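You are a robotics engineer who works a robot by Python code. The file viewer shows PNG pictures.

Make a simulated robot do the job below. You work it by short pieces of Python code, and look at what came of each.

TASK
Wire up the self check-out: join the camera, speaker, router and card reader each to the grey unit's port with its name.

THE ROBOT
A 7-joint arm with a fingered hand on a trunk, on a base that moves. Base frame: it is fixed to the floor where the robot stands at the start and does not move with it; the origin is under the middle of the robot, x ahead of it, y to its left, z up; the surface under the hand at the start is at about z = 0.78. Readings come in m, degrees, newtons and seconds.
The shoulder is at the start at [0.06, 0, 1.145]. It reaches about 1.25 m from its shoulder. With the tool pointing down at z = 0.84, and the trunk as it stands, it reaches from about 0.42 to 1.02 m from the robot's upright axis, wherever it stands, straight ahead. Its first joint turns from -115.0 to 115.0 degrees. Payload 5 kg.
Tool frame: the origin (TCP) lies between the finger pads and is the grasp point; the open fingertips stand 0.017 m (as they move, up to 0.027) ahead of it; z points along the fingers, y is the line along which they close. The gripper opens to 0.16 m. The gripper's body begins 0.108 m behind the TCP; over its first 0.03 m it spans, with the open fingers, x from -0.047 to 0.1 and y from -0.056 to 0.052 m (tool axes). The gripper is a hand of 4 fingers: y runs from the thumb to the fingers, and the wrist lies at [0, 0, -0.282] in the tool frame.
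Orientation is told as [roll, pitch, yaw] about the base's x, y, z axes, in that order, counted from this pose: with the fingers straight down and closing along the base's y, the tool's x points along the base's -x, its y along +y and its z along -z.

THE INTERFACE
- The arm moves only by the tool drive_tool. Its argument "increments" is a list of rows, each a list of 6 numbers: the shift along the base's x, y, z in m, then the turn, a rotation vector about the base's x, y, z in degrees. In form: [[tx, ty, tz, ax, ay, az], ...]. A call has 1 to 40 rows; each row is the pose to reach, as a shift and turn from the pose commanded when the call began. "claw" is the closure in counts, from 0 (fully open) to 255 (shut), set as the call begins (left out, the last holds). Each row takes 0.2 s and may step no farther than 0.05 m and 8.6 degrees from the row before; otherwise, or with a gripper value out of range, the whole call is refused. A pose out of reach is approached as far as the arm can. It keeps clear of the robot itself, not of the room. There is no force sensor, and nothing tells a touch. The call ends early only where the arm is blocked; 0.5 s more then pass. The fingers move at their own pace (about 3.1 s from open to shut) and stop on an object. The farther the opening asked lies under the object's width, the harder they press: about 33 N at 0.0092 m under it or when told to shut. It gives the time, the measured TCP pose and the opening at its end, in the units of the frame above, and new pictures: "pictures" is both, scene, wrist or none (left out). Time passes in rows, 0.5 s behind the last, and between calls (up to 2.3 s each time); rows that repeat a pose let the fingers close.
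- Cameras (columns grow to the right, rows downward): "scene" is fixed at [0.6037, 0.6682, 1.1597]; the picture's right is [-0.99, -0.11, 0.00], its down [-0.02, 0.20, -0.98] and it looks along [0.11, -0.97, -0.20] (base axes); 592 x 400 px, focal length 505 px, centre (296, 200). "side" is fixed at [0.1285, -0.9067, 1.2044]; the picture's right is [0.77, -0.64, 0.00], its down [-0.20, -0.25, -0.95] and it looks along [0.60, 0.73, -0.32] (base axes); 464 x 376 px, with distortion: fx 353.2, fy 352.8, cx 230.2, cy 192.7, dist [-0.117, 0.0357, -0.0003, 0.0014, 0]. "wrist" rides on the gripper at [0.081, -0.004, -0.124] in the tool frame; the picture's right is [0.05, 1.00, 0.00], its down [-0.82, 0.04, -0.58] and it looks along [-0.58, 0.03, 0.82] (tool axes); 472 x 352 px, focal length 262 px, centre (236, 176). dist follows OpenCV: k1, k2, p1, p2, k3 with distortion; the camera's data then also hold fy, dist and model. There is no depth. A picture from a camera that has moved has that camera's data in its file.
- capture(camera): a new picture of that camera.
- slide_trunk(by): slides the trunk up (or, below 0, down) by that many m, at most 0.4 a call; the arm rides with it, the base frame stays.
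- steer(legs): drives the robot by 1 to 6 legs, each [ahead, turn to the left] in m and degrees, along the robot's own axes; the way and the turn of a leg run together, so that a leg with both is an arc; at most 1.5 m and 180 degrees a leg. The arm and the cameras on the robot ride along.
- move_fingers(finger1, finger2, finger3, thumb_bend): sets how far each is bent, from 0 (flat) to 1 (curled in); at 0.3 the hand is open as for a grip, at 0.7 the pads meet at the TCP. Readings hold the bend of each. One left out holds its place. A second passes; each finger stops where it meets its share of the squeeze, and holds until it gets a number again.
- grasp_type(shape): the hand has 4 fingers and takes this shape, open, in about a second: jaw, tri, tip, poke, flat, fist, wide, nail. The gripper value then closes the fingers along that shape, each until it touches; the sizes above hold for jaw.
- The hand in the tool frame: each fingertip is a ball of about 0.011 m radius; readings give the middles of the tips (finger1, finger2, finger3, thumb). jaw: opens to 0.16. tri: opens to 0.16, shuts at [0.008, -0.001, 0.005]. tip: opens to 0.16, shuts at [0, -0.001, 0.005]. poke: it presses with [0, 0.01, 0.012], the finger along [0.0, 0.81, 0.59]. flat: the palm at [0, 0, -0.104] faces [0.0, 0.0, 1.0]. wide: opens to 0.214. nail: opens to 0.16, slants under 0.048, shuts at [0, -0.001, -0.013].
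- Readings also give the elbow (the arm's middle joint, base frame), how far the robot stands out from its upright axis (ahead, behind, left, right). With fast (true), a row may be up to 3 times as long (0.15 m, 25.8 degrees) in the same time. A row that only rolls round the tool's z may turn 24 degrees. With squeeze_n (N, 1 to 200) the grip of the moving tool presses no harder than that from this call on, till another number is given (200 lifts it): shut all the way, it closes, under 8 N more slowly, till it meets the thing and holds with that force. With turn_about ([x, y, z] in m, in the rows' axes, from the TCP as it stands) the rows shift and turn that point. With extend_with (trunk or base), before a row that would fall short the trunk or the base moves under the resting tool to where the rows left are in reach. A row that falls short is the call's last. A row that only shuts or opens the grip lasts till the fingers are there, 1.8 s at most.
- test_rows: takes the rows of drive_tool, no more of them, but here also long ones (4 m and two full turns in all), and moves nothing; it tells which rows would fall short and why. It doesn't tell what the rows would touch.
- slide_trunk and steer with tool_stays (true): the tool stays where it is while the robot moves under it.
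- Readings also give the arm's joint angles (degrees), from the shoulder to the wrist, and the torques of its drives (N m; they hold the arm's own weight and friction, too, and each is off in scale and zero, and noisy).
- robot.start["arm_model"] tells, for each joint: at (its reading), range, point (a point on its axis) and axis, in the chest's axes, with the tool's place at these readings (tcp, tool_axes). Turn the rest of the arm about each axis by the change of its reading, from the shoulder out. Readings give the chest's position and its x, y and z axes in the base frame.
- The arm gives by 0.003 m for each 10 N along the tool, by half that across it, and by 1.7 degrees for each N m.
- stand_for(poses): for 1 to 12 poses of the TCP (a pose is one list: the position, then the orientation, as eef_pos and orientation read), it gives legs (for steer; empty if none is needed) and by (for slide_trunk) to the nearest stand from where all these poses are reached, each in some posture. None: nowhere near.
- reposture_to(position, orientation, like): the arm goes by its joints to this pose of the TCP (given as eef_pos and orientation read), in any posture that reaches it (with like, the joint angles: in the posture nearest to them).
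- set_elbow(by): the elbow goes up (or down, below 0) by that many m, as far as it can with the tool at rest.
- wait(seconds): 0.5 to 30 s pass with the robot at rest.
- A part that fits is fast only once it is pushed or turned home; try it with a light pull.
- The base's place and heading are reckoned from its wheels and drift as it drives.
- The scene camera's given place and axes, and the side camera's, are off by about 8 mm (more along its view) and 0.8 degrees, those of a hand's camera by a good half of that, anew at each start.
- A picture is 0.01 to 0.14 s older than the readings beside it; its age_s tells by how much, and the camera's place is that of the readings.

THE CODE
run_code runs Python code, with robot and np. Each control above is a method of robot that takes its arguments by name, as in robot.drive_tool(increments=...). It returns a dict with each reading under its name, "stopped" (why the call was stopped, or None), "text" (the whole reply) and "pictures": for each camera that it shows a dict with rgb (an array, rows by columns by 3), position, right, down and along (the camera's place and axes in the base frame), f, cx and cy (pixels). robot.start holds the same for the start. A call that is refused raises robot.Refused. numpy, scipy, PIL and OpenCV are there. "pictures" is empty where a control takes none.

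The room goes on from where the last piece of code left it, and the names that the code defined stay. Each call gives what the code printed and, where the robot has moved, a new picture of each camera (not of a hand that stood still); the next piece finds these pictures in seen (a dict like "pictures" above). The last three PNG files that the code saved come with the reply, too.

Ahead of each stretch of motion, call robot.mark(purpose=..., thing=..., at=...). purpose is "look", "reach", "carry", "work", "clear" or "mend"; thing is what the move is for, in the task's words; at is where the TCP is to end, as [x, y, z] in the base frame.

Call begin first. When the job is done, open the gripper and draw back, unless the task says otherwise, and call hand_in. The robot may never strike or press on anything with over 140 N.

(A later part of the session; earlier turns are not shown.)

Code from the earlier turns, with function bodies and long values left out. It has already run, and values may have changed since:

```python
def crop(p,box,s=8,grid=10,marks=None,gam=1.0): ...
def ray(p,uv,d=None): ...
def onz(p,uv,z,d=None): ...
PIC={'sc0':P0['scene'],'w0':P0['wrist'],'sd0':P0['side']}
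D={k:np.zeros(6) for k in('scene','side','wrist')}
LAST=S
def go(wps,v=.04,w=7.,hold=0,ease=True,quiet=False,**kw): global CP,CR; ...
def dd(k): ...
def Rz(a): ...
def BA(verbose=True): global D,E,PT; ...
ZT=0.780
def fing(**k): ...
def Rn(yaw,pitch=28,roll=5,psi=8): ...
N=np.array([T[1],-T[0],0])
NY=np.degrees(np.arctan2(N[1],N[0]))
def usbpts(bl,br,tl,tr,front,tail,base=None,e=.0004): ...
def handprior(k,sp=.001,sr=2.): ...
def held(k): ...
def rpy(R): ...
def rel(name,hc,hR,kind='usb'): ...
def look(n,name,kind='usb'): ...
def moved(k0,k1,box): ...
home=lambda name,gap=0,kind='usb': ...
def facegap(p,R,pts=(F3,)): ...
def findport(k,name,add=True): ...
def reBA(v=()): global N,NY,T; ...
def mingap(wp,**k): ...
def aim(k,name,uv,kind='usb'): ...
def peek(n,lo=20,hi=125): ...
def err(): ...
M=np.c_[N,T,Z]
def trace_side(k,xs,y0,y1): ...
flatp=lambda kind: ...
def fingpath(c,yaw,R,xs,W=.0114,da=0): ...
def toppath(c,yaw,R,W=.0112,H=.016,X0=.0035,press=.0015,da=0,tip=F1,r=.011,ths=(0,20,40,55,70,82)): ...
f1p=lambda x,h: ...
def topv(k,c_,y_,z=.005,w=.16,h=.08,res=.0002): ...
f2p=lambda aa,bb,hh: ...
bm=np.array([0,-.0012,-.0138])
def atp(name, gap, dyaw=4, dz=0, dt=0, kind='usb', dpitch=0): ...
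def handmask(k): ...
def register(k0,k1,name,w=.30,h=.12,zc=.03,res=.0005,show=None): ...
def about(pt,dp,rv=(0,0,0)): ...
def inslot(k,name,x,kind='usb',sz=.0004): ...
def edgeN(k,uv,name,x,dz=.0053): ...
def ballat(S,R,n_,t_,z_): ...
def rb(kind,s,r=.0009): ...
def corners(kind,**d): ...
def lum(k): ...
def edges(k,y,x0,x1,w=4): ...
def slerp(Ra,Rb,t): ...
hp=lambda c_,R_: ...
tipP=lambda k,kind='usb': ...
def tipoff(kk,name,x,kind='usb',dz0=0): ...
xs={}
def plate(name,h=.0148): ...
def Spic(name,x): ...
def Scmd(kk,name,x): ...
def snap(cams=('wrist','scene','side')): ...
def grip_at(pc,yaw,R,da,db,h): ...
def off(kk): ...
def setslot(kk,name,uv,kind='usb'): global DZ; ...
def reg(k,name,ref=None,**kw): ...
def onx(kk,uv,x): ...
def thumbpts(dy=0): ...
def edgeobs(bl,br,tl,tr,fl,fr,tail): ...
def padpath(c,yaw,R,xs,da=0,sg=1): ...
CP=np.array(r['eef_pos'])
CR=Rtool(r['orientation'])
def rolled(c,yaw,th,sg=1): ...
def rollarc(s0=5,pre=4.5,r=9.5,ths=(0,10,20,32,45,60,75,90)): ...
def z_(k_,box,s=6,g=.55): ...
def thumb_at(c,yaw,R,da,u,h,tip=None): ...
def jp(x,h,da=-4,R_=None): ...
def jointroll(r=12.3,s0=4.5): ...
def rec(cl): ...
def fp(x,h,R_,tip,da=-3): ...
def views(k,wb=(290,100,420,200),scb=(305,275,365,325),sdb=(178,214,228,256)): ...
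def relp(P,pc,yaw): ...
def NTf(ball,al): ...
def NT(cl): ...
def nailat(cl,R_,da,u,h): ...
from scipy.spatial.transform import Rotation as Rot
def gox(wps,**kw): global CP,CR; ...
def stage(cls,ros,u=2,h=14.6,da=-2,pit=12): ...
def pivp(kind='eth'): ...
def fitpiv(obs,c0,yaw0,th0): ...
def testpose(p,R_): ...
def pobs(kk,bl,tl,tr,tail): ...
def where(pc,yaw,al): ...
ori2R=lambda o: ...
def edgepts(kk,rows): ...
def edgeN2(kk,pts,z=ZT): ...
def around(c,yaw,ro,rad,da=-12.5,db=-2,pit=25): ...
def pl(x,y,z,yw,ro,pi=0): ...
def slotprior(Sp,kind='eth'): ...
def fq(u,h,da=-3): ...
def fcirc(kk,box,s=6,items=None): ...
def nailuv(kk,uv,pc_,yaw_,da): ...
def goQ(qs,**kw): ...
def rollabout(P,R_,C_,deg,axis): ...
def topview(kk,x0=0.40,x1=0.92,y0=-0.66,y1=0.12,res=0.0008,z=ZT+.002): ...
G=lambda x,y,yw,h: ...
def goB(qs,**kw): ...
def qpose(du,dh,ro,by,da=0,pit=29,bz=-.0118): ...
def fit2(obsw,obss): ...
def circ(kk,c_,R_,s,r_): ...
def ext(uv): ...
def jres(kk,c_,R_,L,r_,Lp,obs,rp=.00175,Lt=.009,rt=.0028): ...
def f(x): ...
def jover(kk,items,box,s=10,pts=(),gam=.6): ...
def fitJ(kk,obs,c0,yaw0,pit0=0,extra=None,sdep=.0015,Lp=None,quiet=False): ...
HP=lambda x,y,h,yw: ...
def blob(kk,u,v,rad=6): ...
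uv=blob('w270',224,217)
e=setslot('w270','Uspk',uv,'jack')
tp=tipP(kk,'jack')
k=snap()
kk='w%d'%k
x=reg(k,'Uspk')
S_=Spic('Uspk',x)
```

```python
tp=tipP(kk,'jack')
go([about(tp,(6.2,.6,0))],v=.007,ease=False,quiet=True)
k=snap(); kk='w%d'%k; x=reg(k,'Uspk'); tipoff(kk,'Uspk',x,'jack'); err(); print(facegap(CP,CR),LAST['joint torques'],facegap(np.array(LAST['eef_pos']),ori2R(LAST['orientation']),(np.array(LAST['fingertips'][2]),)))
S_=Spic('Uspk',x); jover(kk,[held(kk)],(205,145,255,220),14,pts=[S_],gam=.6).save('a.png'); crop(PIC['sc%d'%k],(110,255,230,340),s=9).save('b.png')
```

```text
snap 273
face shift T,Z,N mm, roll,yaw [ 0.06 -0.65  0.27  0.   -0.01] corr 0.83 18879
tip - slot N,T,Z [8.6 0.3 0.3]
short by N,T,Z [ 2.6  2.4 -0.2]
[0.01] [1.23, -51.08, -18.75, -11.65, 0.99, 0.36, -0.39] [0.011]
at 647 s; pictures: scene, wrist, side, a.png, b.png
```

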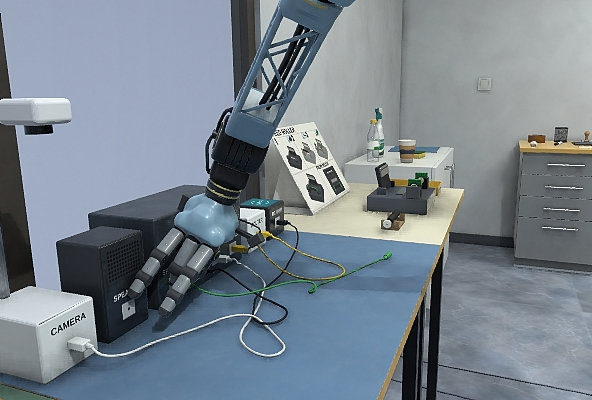

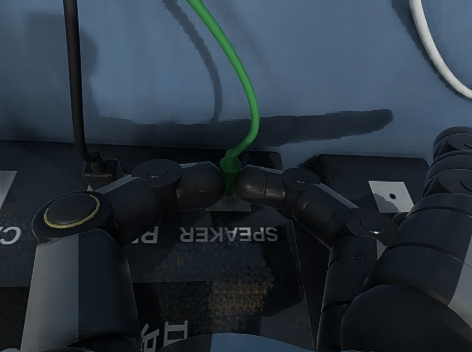

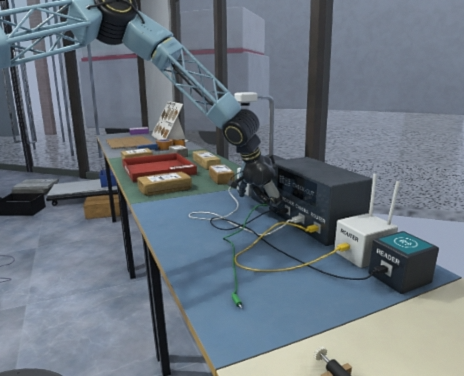

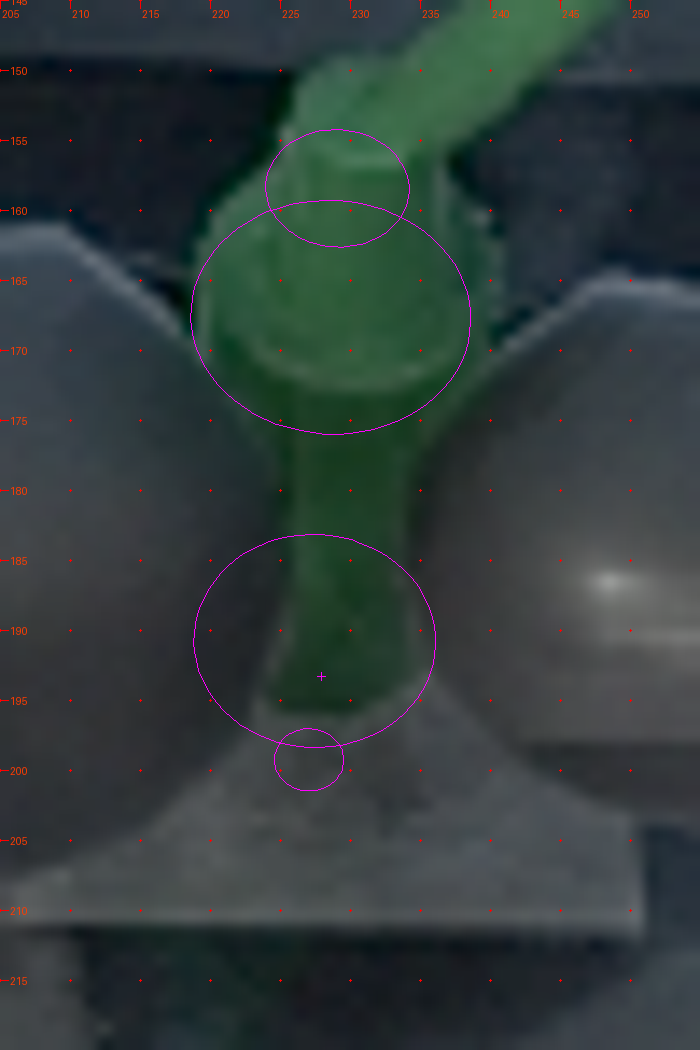

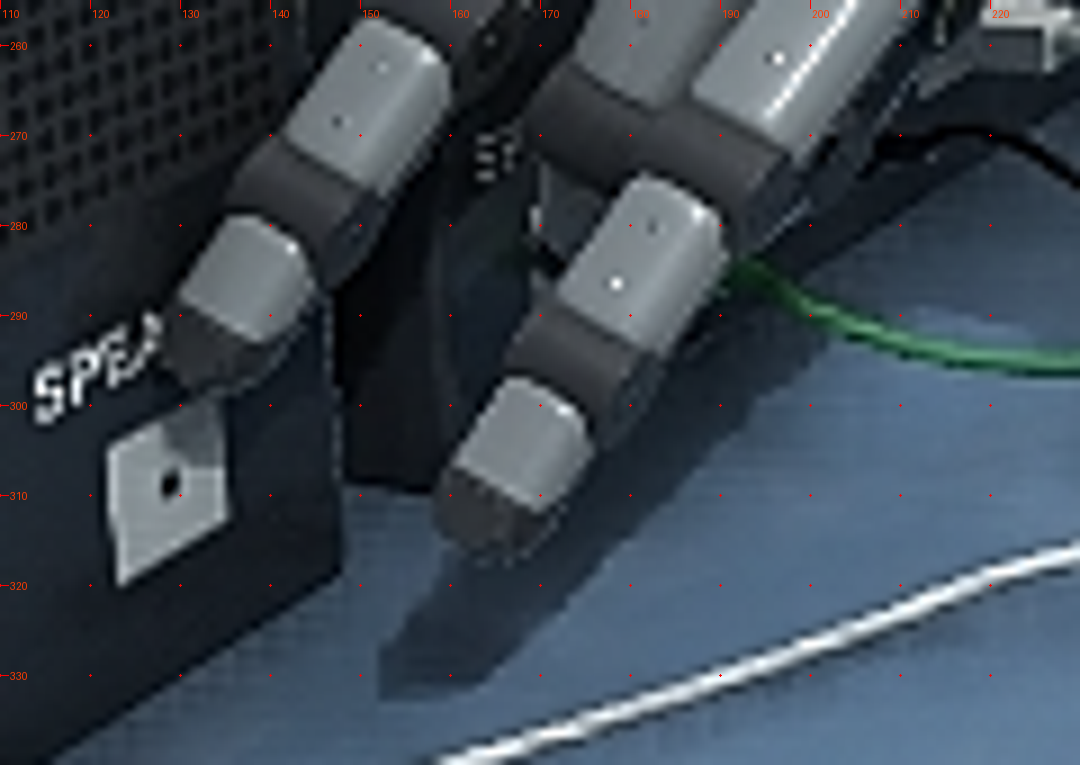

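```python
gox([(CP,CR),(CP,CR)],squeeze_n=28); print(LAST['fingertips'])
k=snap(('wrist',)); jover('w%d'%k,[held('w%d'%k)],(205,145,255,220),10,gam=.6).save('c.png')
S=np.mean([Scmd(q,'Uspk',xs[q]) for q in ('w270','w271','w272','w273')],0); print(S,[((Scmd(q,'Uspk',xs[q])-S)@M*1e3).round(1) for q in ('w270','w271','w272','w273')])
go([about(S,(4.5,0,0),(0,0,2))],v=.007,ease=False,quiet=True)
k=snap(); kk='w%d'%k; x=reg(k,'Uspk'); tipoff(kk,'Uspk',x,'jack'); err(); print(facegap(CP,CR),LAST['joint torques'],facegap(np.array(LAST['eef_pos']),ori2R(LAST['orientation']),(np.array(LAST['fingertips'][2]),)))
S_=Spic('Uspk',x); jover(kk,[held(kk)],(205,145,255,220),14,pts=[S_],gam=.6).save('a.png')
```

```text
647.8 None err [-1.8 -1.7 -0.8] [-0.0002, 0.0109, -0.011] [0.0001, -0.0145, -0.0136] 0.129
[[0.0298, 0.1262, -0.0158], [-0.0002, 0.0109, -0.011], [-0.0303, 0.128, -0.0187], [0.0001, -0.0145, -0.0136]]
snap 274
[ 0.9253 -0.1744  0.8191] [array([-0.3, -0.2,  0. ]), array([ 0.9, -0.2, -0.2]), array([-0. ,  0.3, -0.1]), array([-0.6,  0.1,  0.2])]
snap 275
face shift T,Z,N mm, roll,yaw [-0.97  0.47  0.3   0.03 -0.06] corr 0.82 17121
tip - slot N,T,Z [13.2  1.1  0.7]
short by N,T,Z [ 1.4  1.6 -0.1]
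[0.01] [2.14, -50.27, -18.36, -12.0, 0.95, 0.4, -0.51] [0.013]
at 649 s; pictures: scene, wrist, side, c.png, a.png
```

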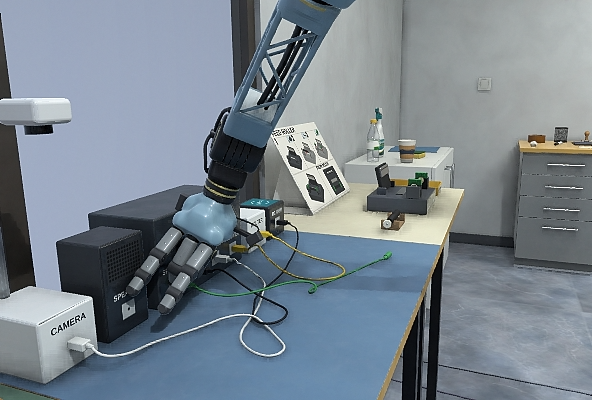

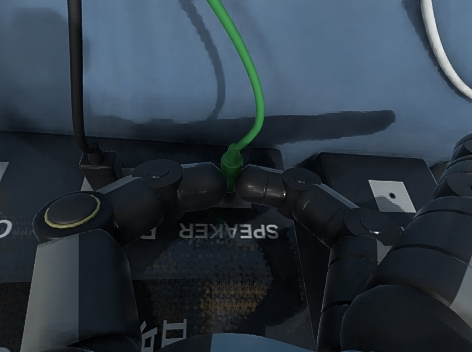

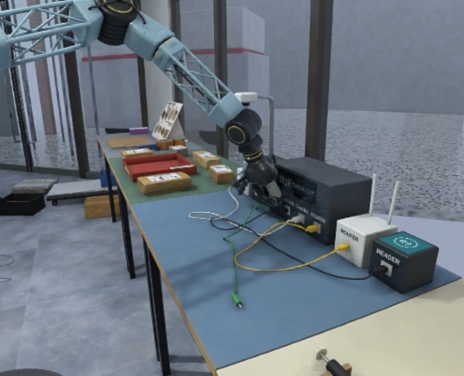

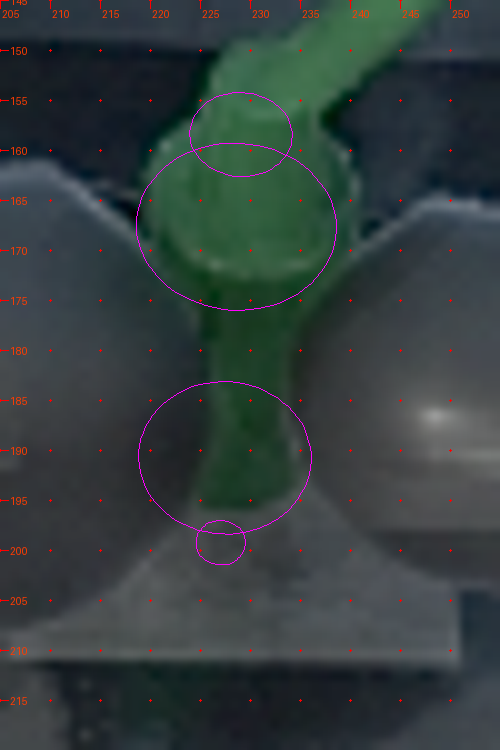

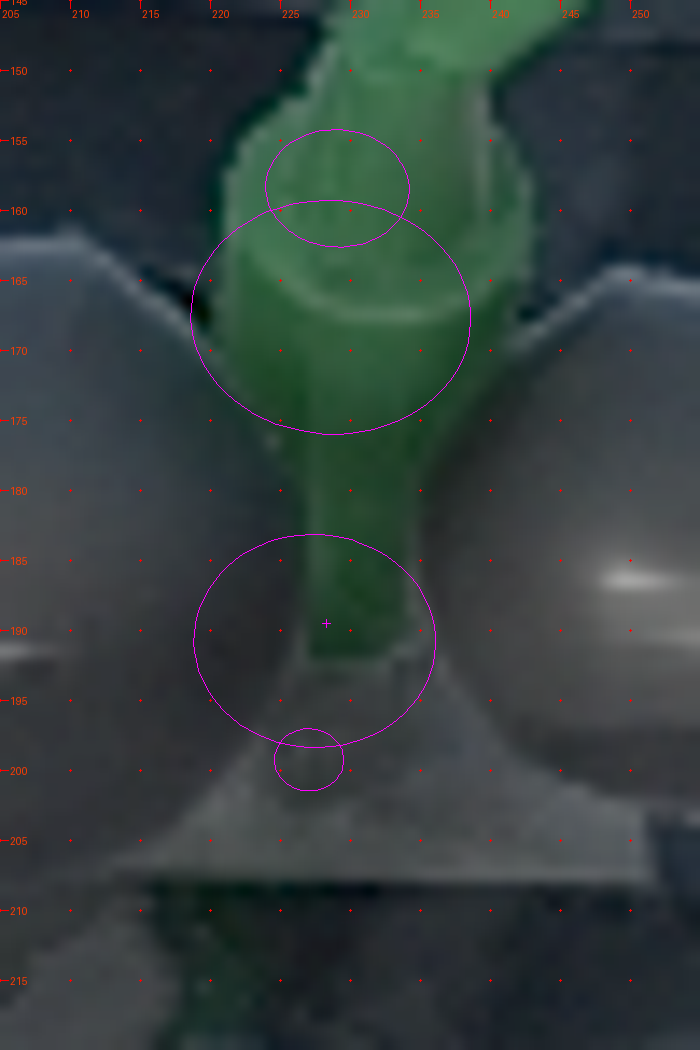

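```python
gox([(CP-N*.002,CR),(CP-N*.0035,CR)],claw=228)
k=snap(); kk='w%d'%k; x=reg(k,'Uspk'); err(); S_=Spic('Uspk',x)
Rj=Rz(NY+4.5); jover(kk,[(S_-Rj[:,0]*(.014+.008),Rj)],(195,135,265,220),12,pts=[S_],gam=.6).save('a.png'); crop(PIC['sd%d'%k],(245,180,305,225),s=14).save('b.png')
```

```text
649.7 None err [-1.  -3.   0.2] [-0.0004, 0.0154, -0.0114] [0.0001, -0.0167, -0.0136] 0.0071
snap 276
face shift T,Z,N mm, roll,yaw [ 0.06  0.13 -0.67 -0.05 -0.07] corr 0.83 18088
short by N,T,Z [ 0.1  3.1 -0.2]
at 650 s; pictures: scene, wrist, side, a.png, b.png
```

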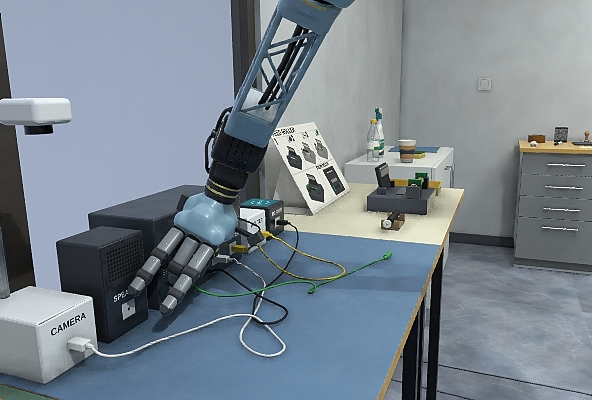

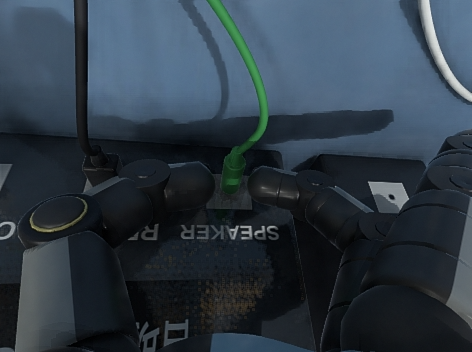

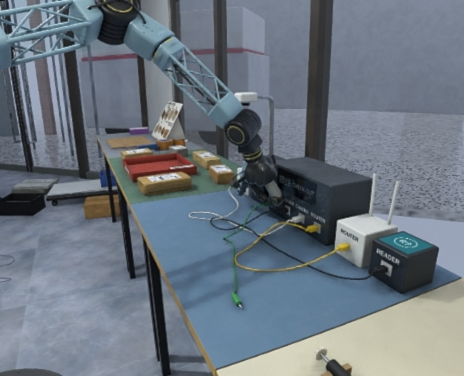

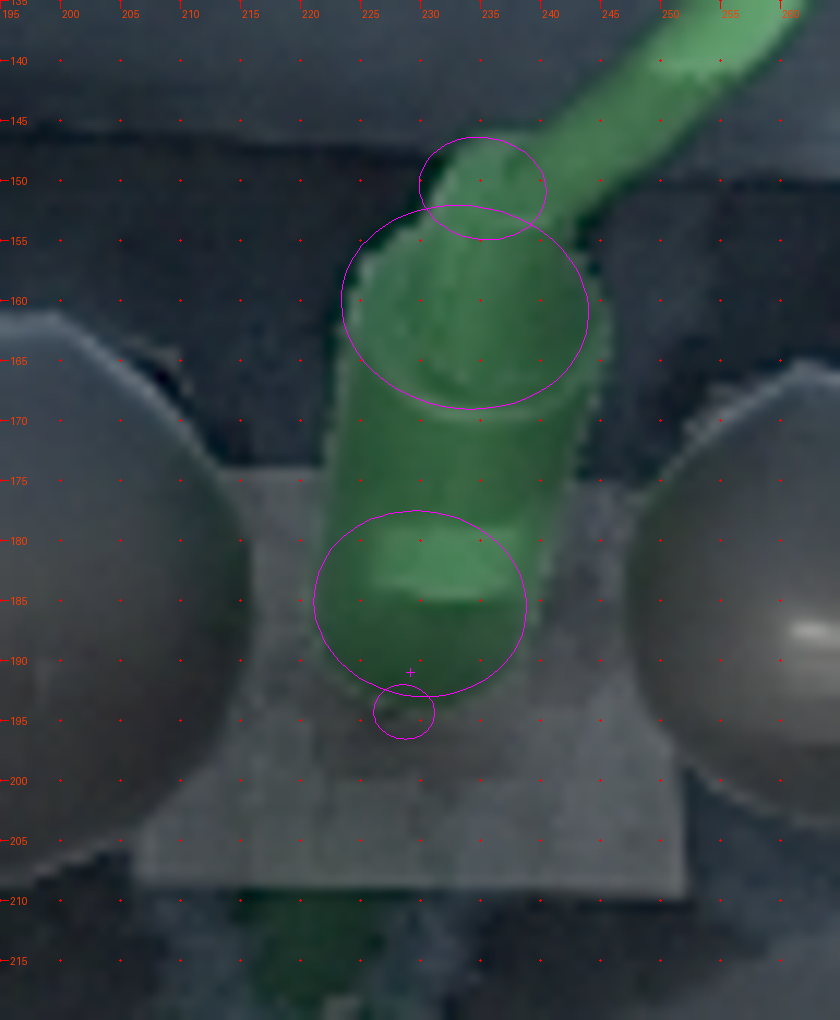

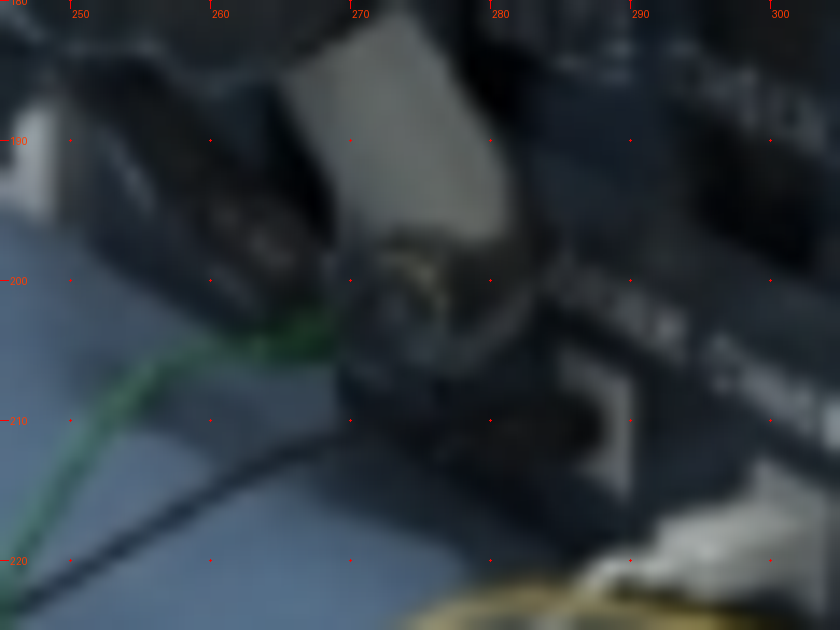

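```python
R13=Rn(NY+13,31,3,0)
go([ballat(S,R13,-31,-.6,0)],v=.005,w=4,ease=False,quiet=True)
k=snap(); kk='w%d'%k; x=reg(k,'Uspk'); err(); S_=Spic('Uspk',x); print('ball',((np.array(LAST['eef_pos'])+CR@bm-S)@M*1e3).round(1),LAST['fingertips'])
Rj=Rz(NY+3.5); jover(kk,[(S_-Rj[:,0]*(.014+.0075),Rj)],(195,145,275,225),12,pts=[S_],gam=.6).save('a.png'); crop(PIC['sc%d'%k],(110,245,230,340),s=9).save('b.png')
```

```text
snap 277
face shift T,Z,N mm, roll,yaw [-0.28 -0.32  0.54 -0.14 -1.41] corr 0.82 24113
short by N,T,Z [ 1.2  2.1 -0. ]
ball [-32.2  -2.7   0. ] [[0.0303, 0.1225, -0.0133], [0.0, 0.0195, -0.0114], [-0.0298, 0.1255, -0.0146], [-0.0001, -0.0211, -0.0142]]
at 652 s; pictures: scene, wrist, side, a.png, b.png
```

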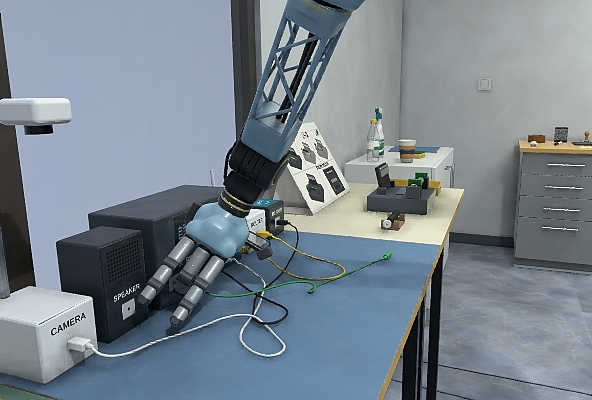

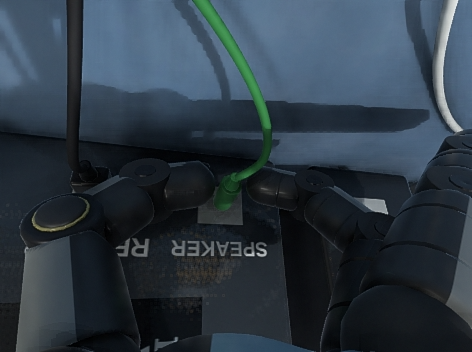

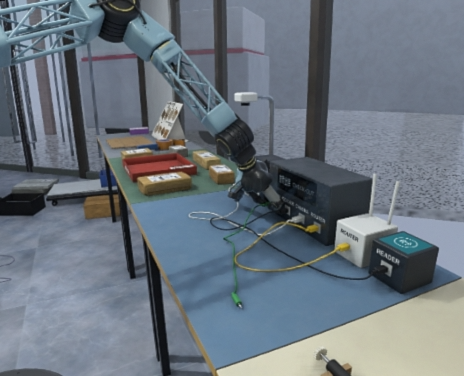

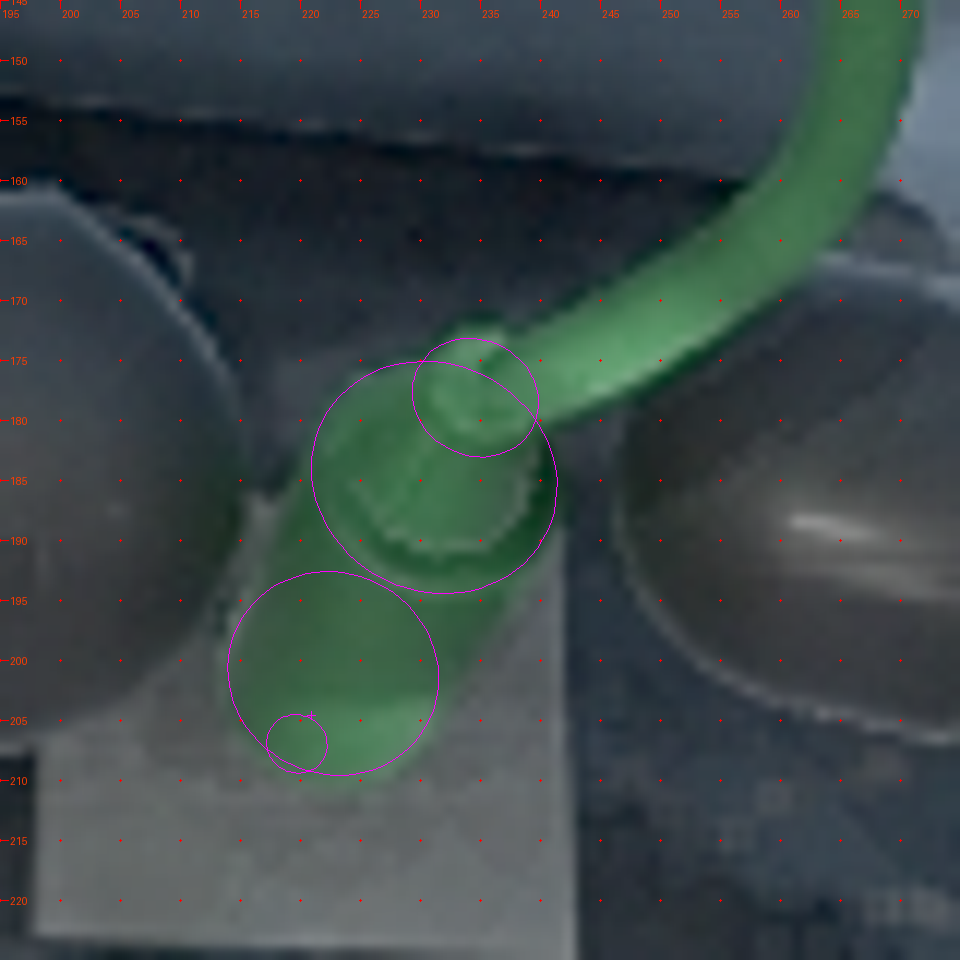

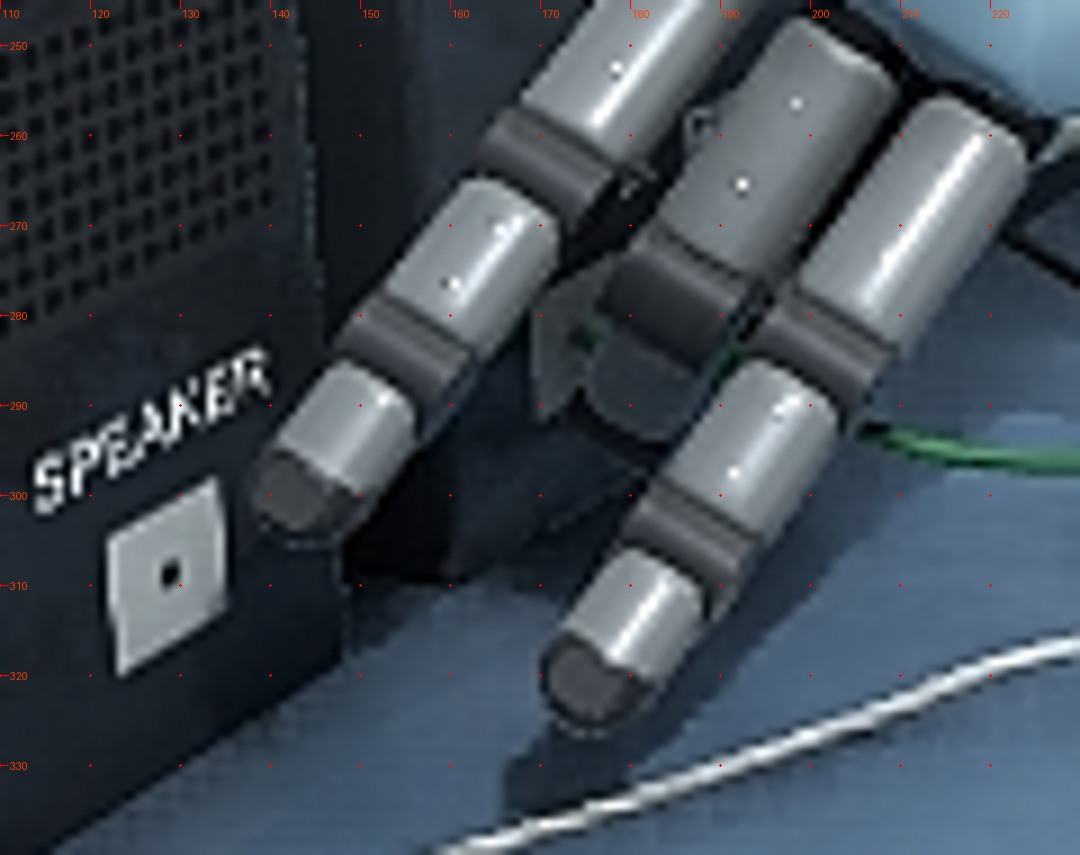

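```python
gox([ballat(S,R13,-28.5,-.6,0)])
gox([(CP,CR)],claw=250,squeeze_n=25); print(LAST['fingertips'],LAST['joint torques'])
k=snap(('wrist',)); crop(PIC['w%d'%k],(195,145,275,225),s=8,grid=5,gam=.6).save('c.png')
go([ballat(S,R13,-23,0,0),ballat(S,R13,-17.5,.8,0)],v=.006,ease=False,quiet=True)
k=snap(); kk='w%d'%k; x=reg(k,'Uspk'); err(); S_=Spic('Uspk',x); print('ball',((np.array(LAST['eef_pos'])+CR@bm-S)@M*1e3).round(1),LAST['joint torques'],facegap(np.array(LAST['eef_pos']),ori2R(LAST['orientation']),(np.array(LAST['fingertips'][2]),)))
Rj=Rz(NY+2); jover(kk,[(S_-Rj[:,0]*(.014),Rj)],(195,145,275,225),12,pts=[S_],gam=.6).save('a.png'); crop(PIC['sc%d'%k],(110,245,230,340),s=9).save('b.png')
```

```text
652.1 None err [-0.3 -1.6  0.4] [0.0, 0.0195, -0.0114] [-0.0001, -0.0211, -0.0142] 0.0175
653.5 None err [ 0.  -2.1 -0.1] [0.0004, 0.0125, -0.0116] [0.0001, -0.0158, -0.0156] 0.007
[[0.0297, 0.1083, -0.0014], [0.0004, 0.0125, -0.0116], [-0.0302, 0.1113, -0.004], [0.0001, -0.0158, -0.0156]] [0.04, -49.7, -16.03, -8.8, 0.49, -0.94, -0.67]
snap 278
snap 279
face shift T,Z,N mm, roll,yaw [ 0.38 -0.97 -0.28 -0.11 -1.4 ] corr 0.77 22409
short by N,T,Z [4.  2.7 0.4]
ball [-21.5  -1.9  -0.4] [1.44, -54.14, -17.91, -16.34, 2.03, -0.41, -0.26] [0.01]
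at 655 s; pictures: scene, wrist, side, c.png, a.png, b.png
```

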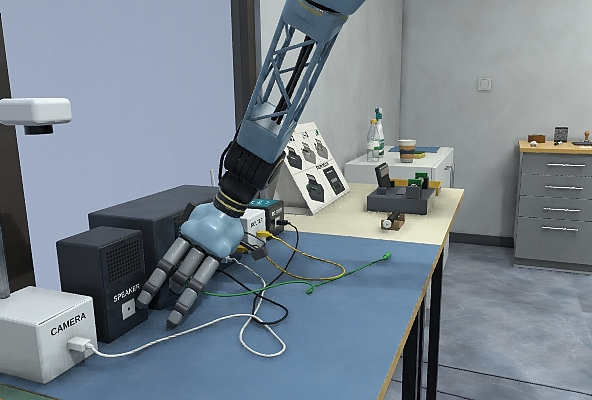

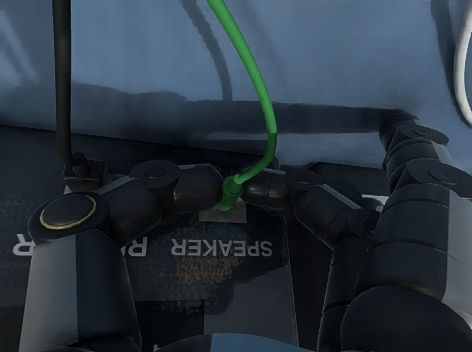

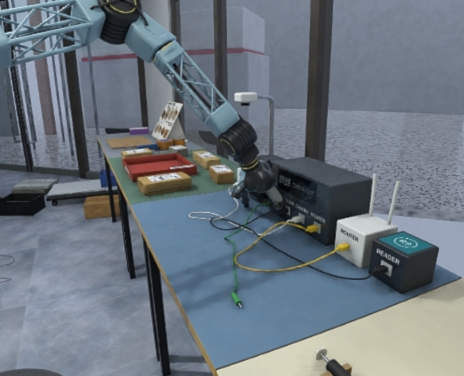

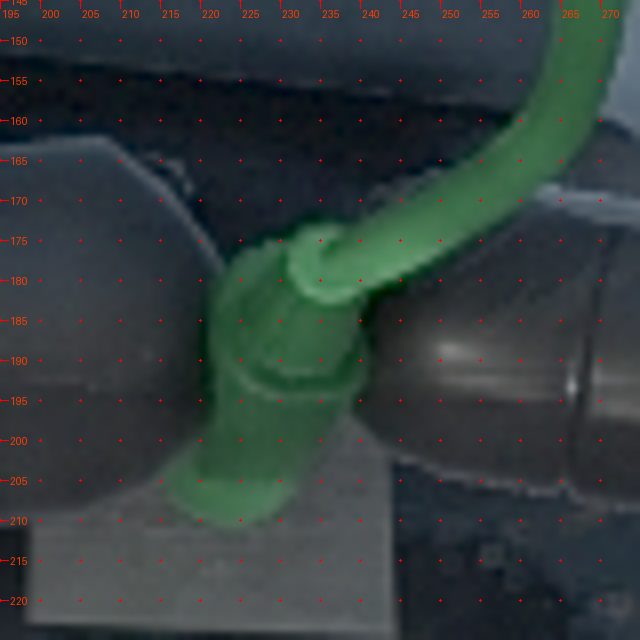

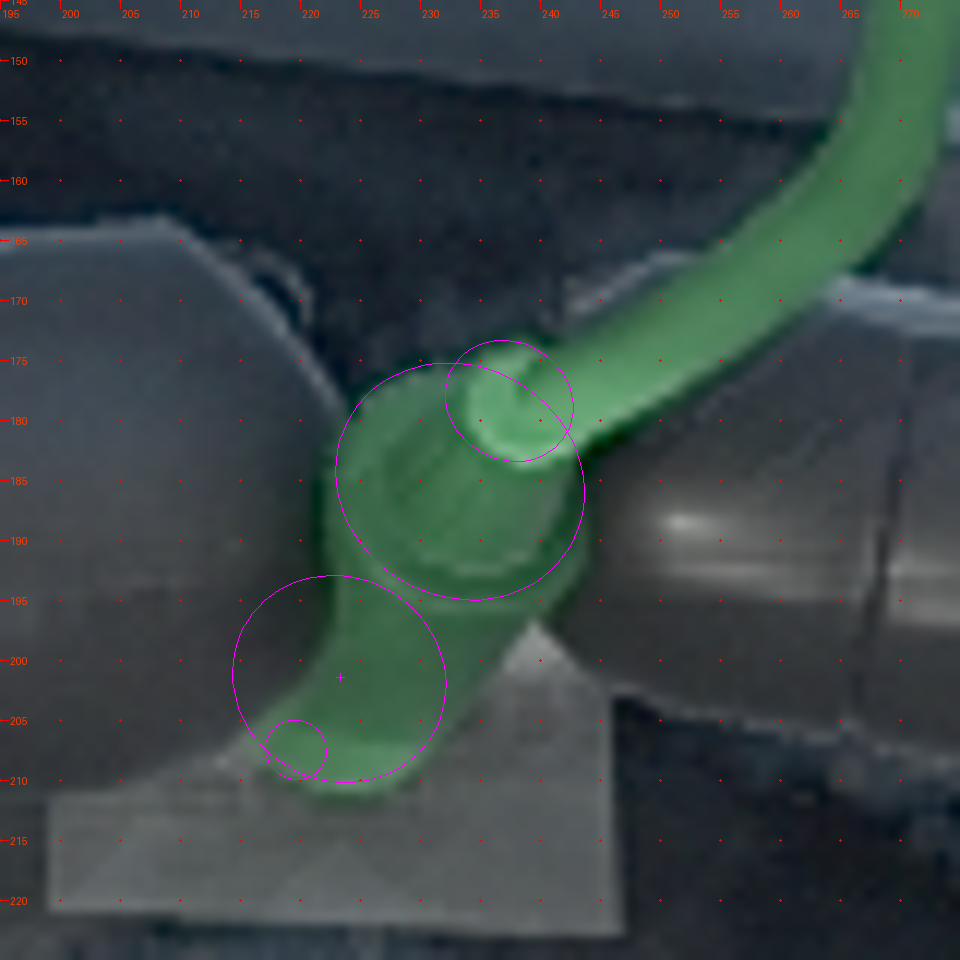

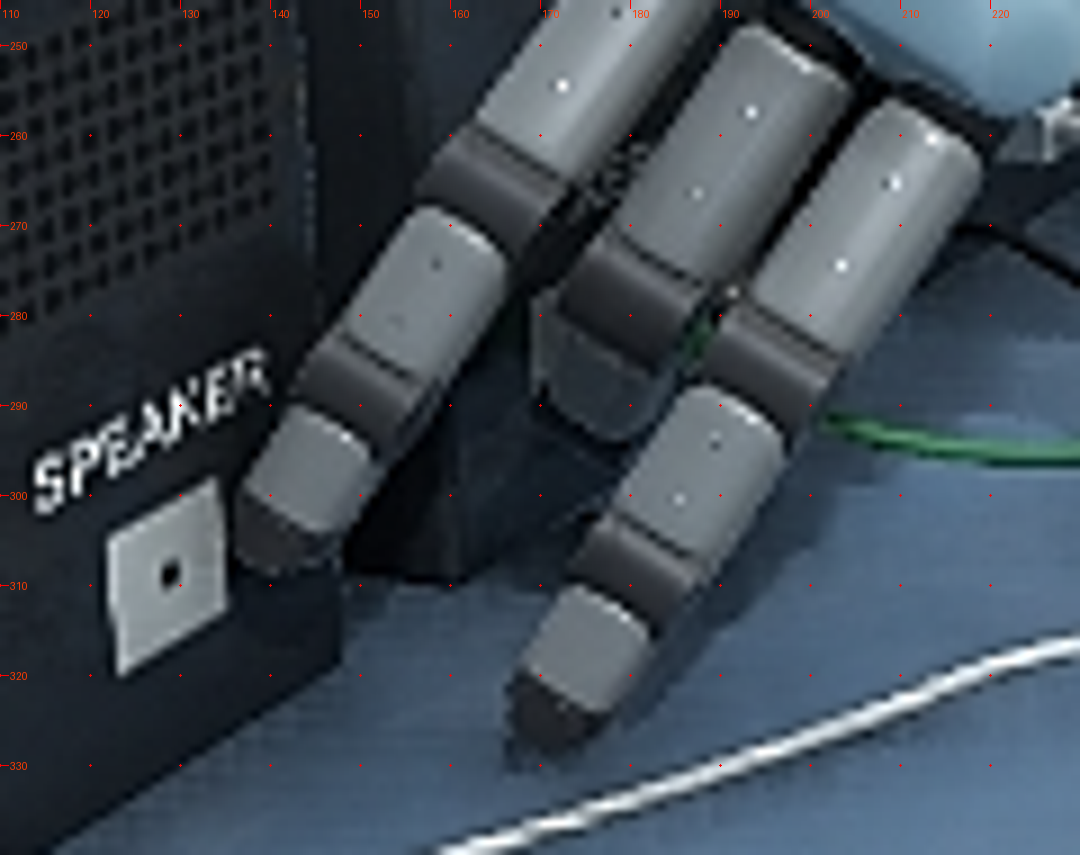

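```python
fing(finger1=0,finger3=0); print('ball',((np.array(LAST['eef_pos'])+CR@bm-S)@M*1e3).round(1),LAST['joint torques'])
go([ballat(S,R13,-14,.8,0)],v=.006,ease=False,quiet=True)
k=snap(); kk='w%d'%k; x=reg(k,'Uspk'); err(); S_=Spic('Uspk',x); print('ball',((np.array(LAST['eef_pos'])+CR@bm-S)@M*1e3).round(1),LAST['joint torques'],facegap(np.array(LAST['eef_pos']),ori2R(LAST['orientation']),(np.array(LAST['fingertips'][2]),)))
Rj=Rz(NY+1); jover(kk,[(S_-Rj[:,0]*(.014),Rj)],(195,145,275,225),12,pts=[S_],gam=.6).save('a.png')
```

```text
655.5 0.1267 [0.03, 0.73, 0.0, 0.88] [[0.0298, 0.1229, -0.0151], [-0.0003, 0.0146, -0.0125], [-0.0302, 0.1264, -0.0152], [-0.0004, -0.0154, -0.0167]] [0.9117, -0.1691, 0.8069] [3.5, -31.0, -5.0]
ball [-21.1  -2.   -0.5] [0.7, -54.17, -17.39, -15.6, 1.63, -0.41, -0.39]
snap 280
face shift T,Z,N mm, roll,yaw [-0.28  0.93 -0.84 -0.19 -1.04] corr 0.75 21504
short by N,T,Z [6.  3.5 1.8]
ball [-20.   -2.7  -1.8] [1.38, -56.83, -18.35, -20.33, 2.58, 0.1, -0.51] [0.022]
at 656 s; pictures: scene, wrist, side, a.png
```

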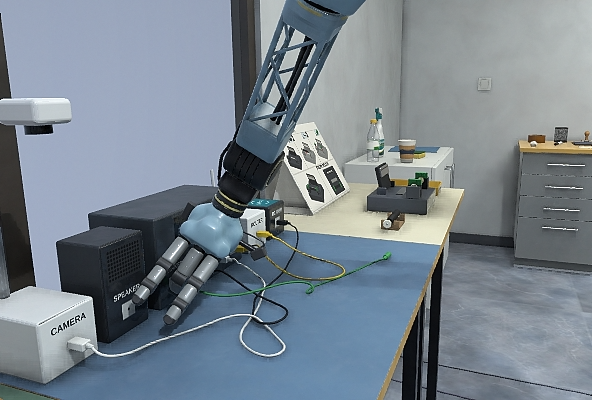

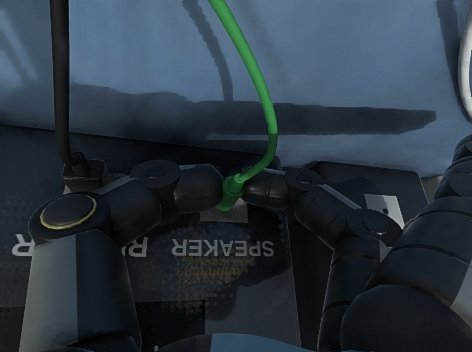

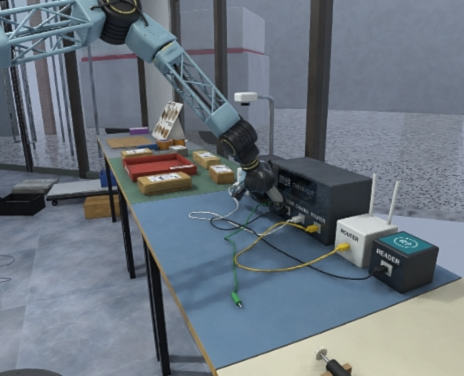

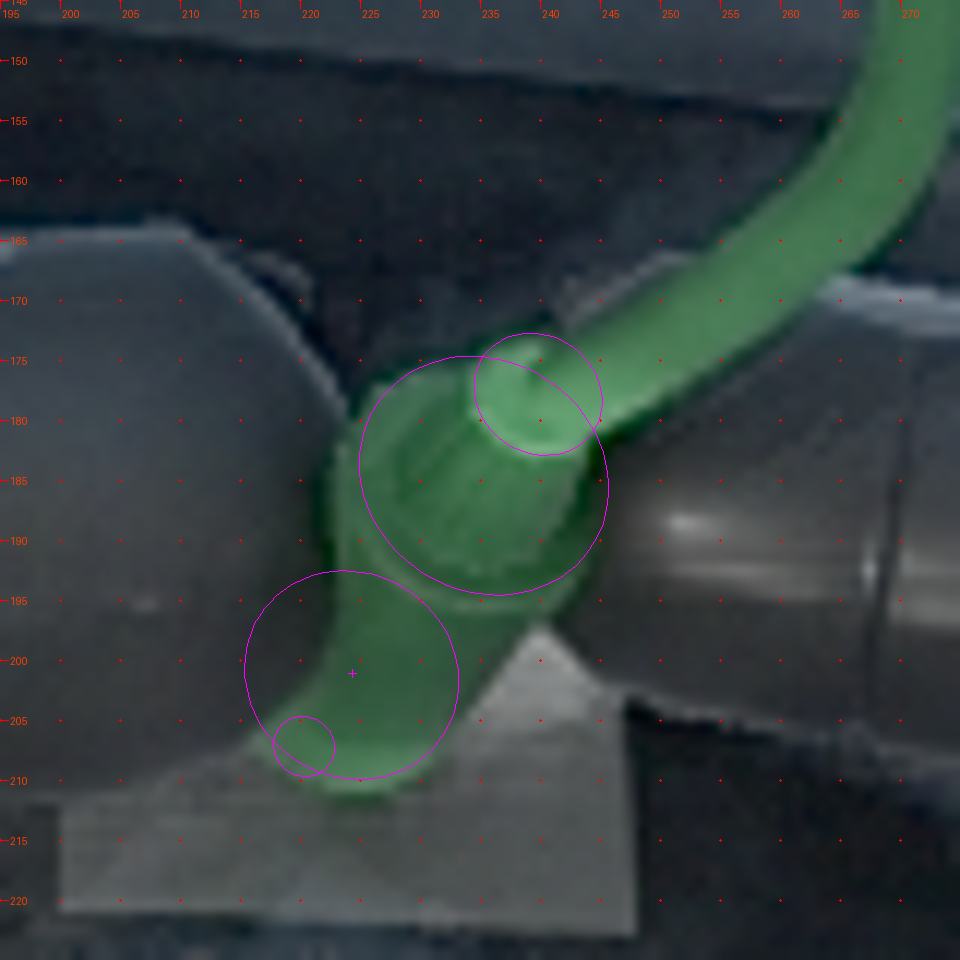

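```python
go([ballat(S,R13,-26,.5,0)],v=.006,ease=False,quiet=True)
k=snap(); kk='w%d'%k; x=reg(k,'Uspk'); err(); S_=Spic('Uspk',x); print('ball',((np.array(LAST['eef_pos'])+CR@bm-S)@M*1e3).round(1),LAST['joint torques'])
Rj=Rz(NY+1); jover(kk,[(S_-Rj[:,0]*(.014),Rj)],(195,145,275,225),12,pts=[S_],gam=.6).save('a.png'); topview('sd%d'%k).save('b.png'); topview('sc%d'%k).save('c.png')
```

```text
snap 281
face shift T,Z,N mm, roll,yaw [ 0.71 -0.28  1.14 -0.12 -1.24] corr 0.78 21810
short by N,T,Z [-3.2  2.9  0.3]
ball [-22.8  -2.4  -0.3] [-0.54, -45.04, -13.61, -6.05, -0.39, -1.35, -0.52]
at 657 s; pictures: scene, wrist, side, a.png, b.png, c.png
```

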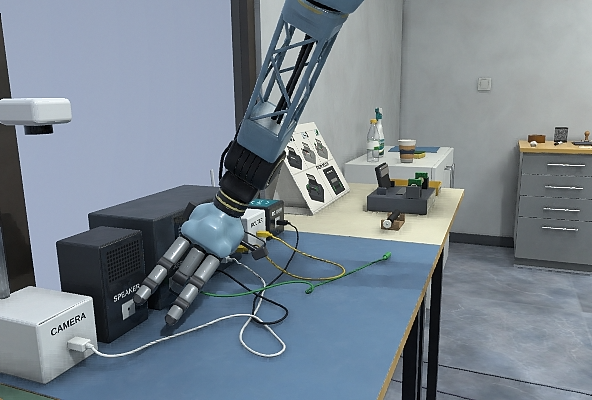

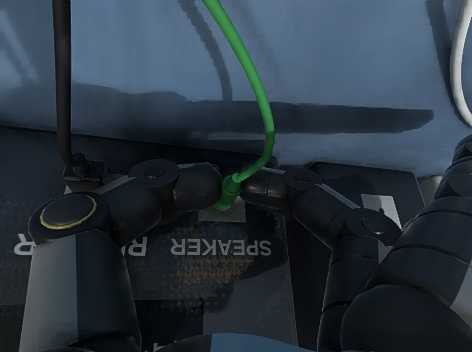

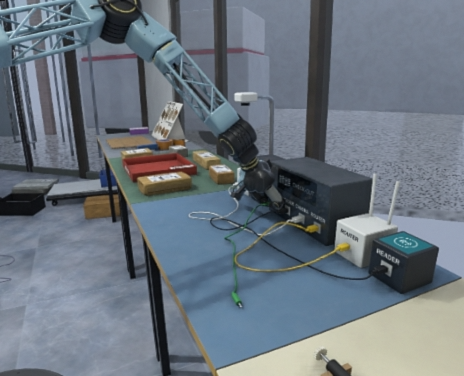

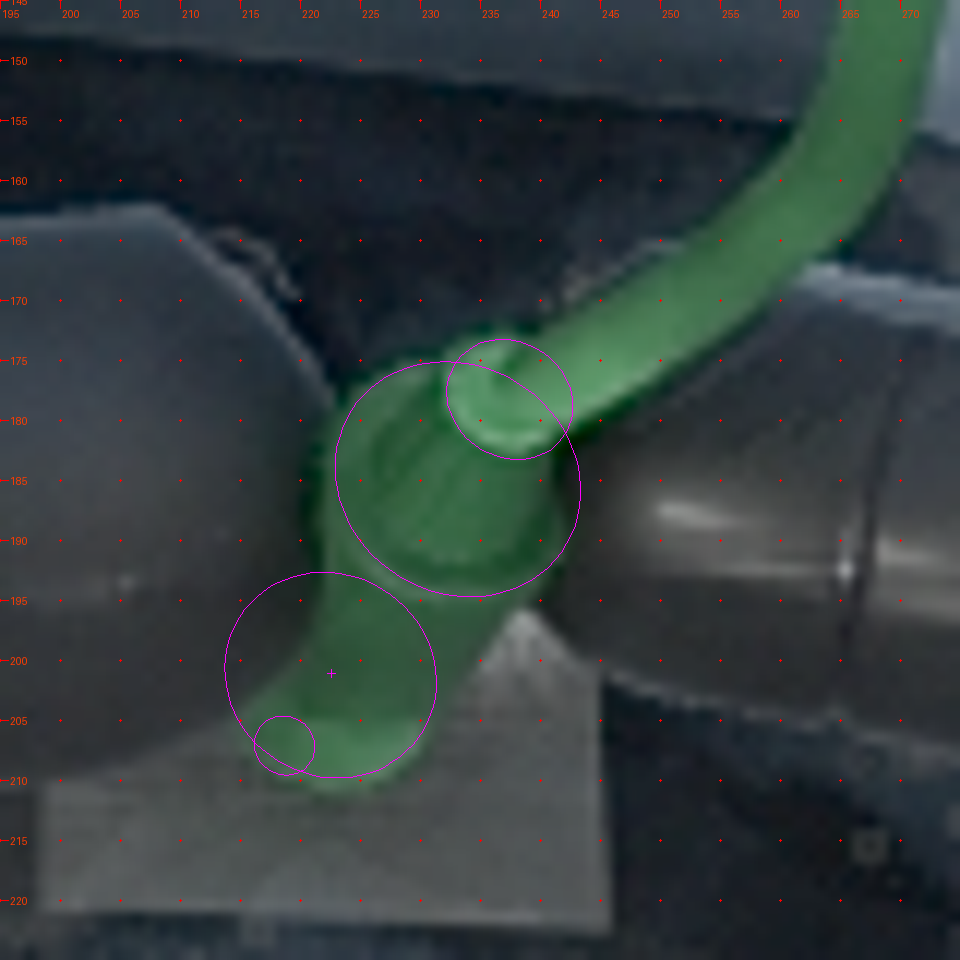

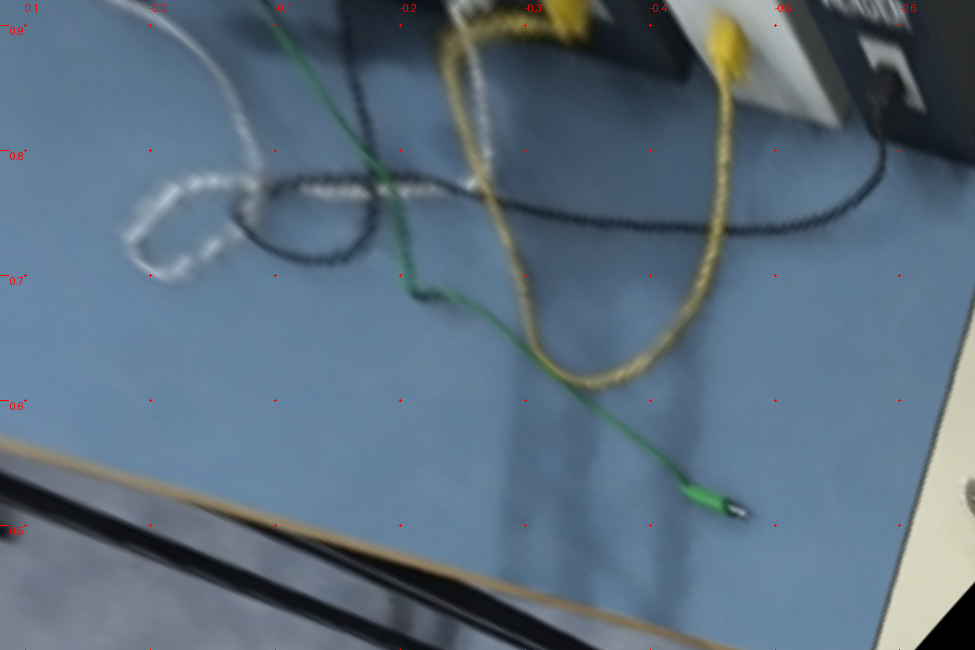

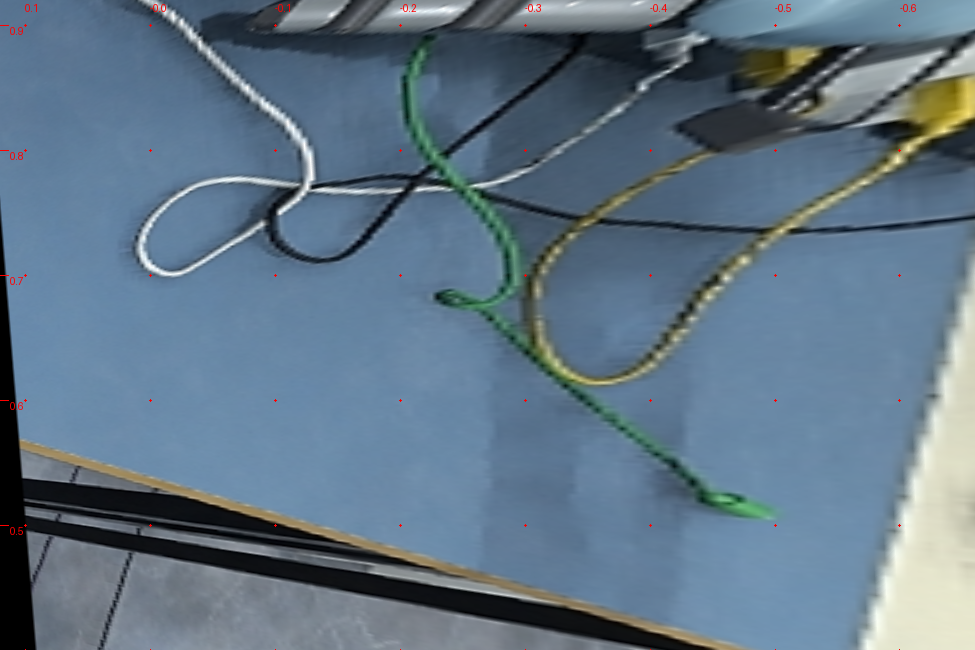

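```python
def sidefit(kk,pts,z=ZT+.006): return [onz(PIC[kk],uv,z,dd(kk)) for uv in pts]
crop(PIC['sd281'],(215,275,265,320),s=18,grid=5).save('c.png')
robot.mark(purpose='clear',thing="green plug in the grey unit's SPEAKER port",at=[float(x) for x in ballat(S,R13,-62,-5,58)[0]])
gox([ballat(S,R13,-22,.3,0)])
go([ballat(S,R13,-22,.3,.5),ballat(S,R13,-22.5,.3,1.5),ballat(S,R13,-27,0,12),ballat(S,R13,-38,0,34),ballat(S,R13,-62,-5,58)],v=[.0005,.001,.012,.02,.03],claw=218,quiet=True)
k=snap(); kk='w%d'%k; crop(PIC[kk],(180,100,260,180),s=10,grid=5,gam=.6).save('a.png'); crop(PIC['sc%d'%k],(110,245,260,340),s=7).save('b.png')
```

```text
657.7 None err [-1.2 -2.8 -0.5] [0.0001, 0.0129, -0.0115] [-0.0008, -0.0155, -0.0141] 0.1304
snap 282
at 661 s; pictures: scene, wrist, side, c.png, a.png, b.png
```

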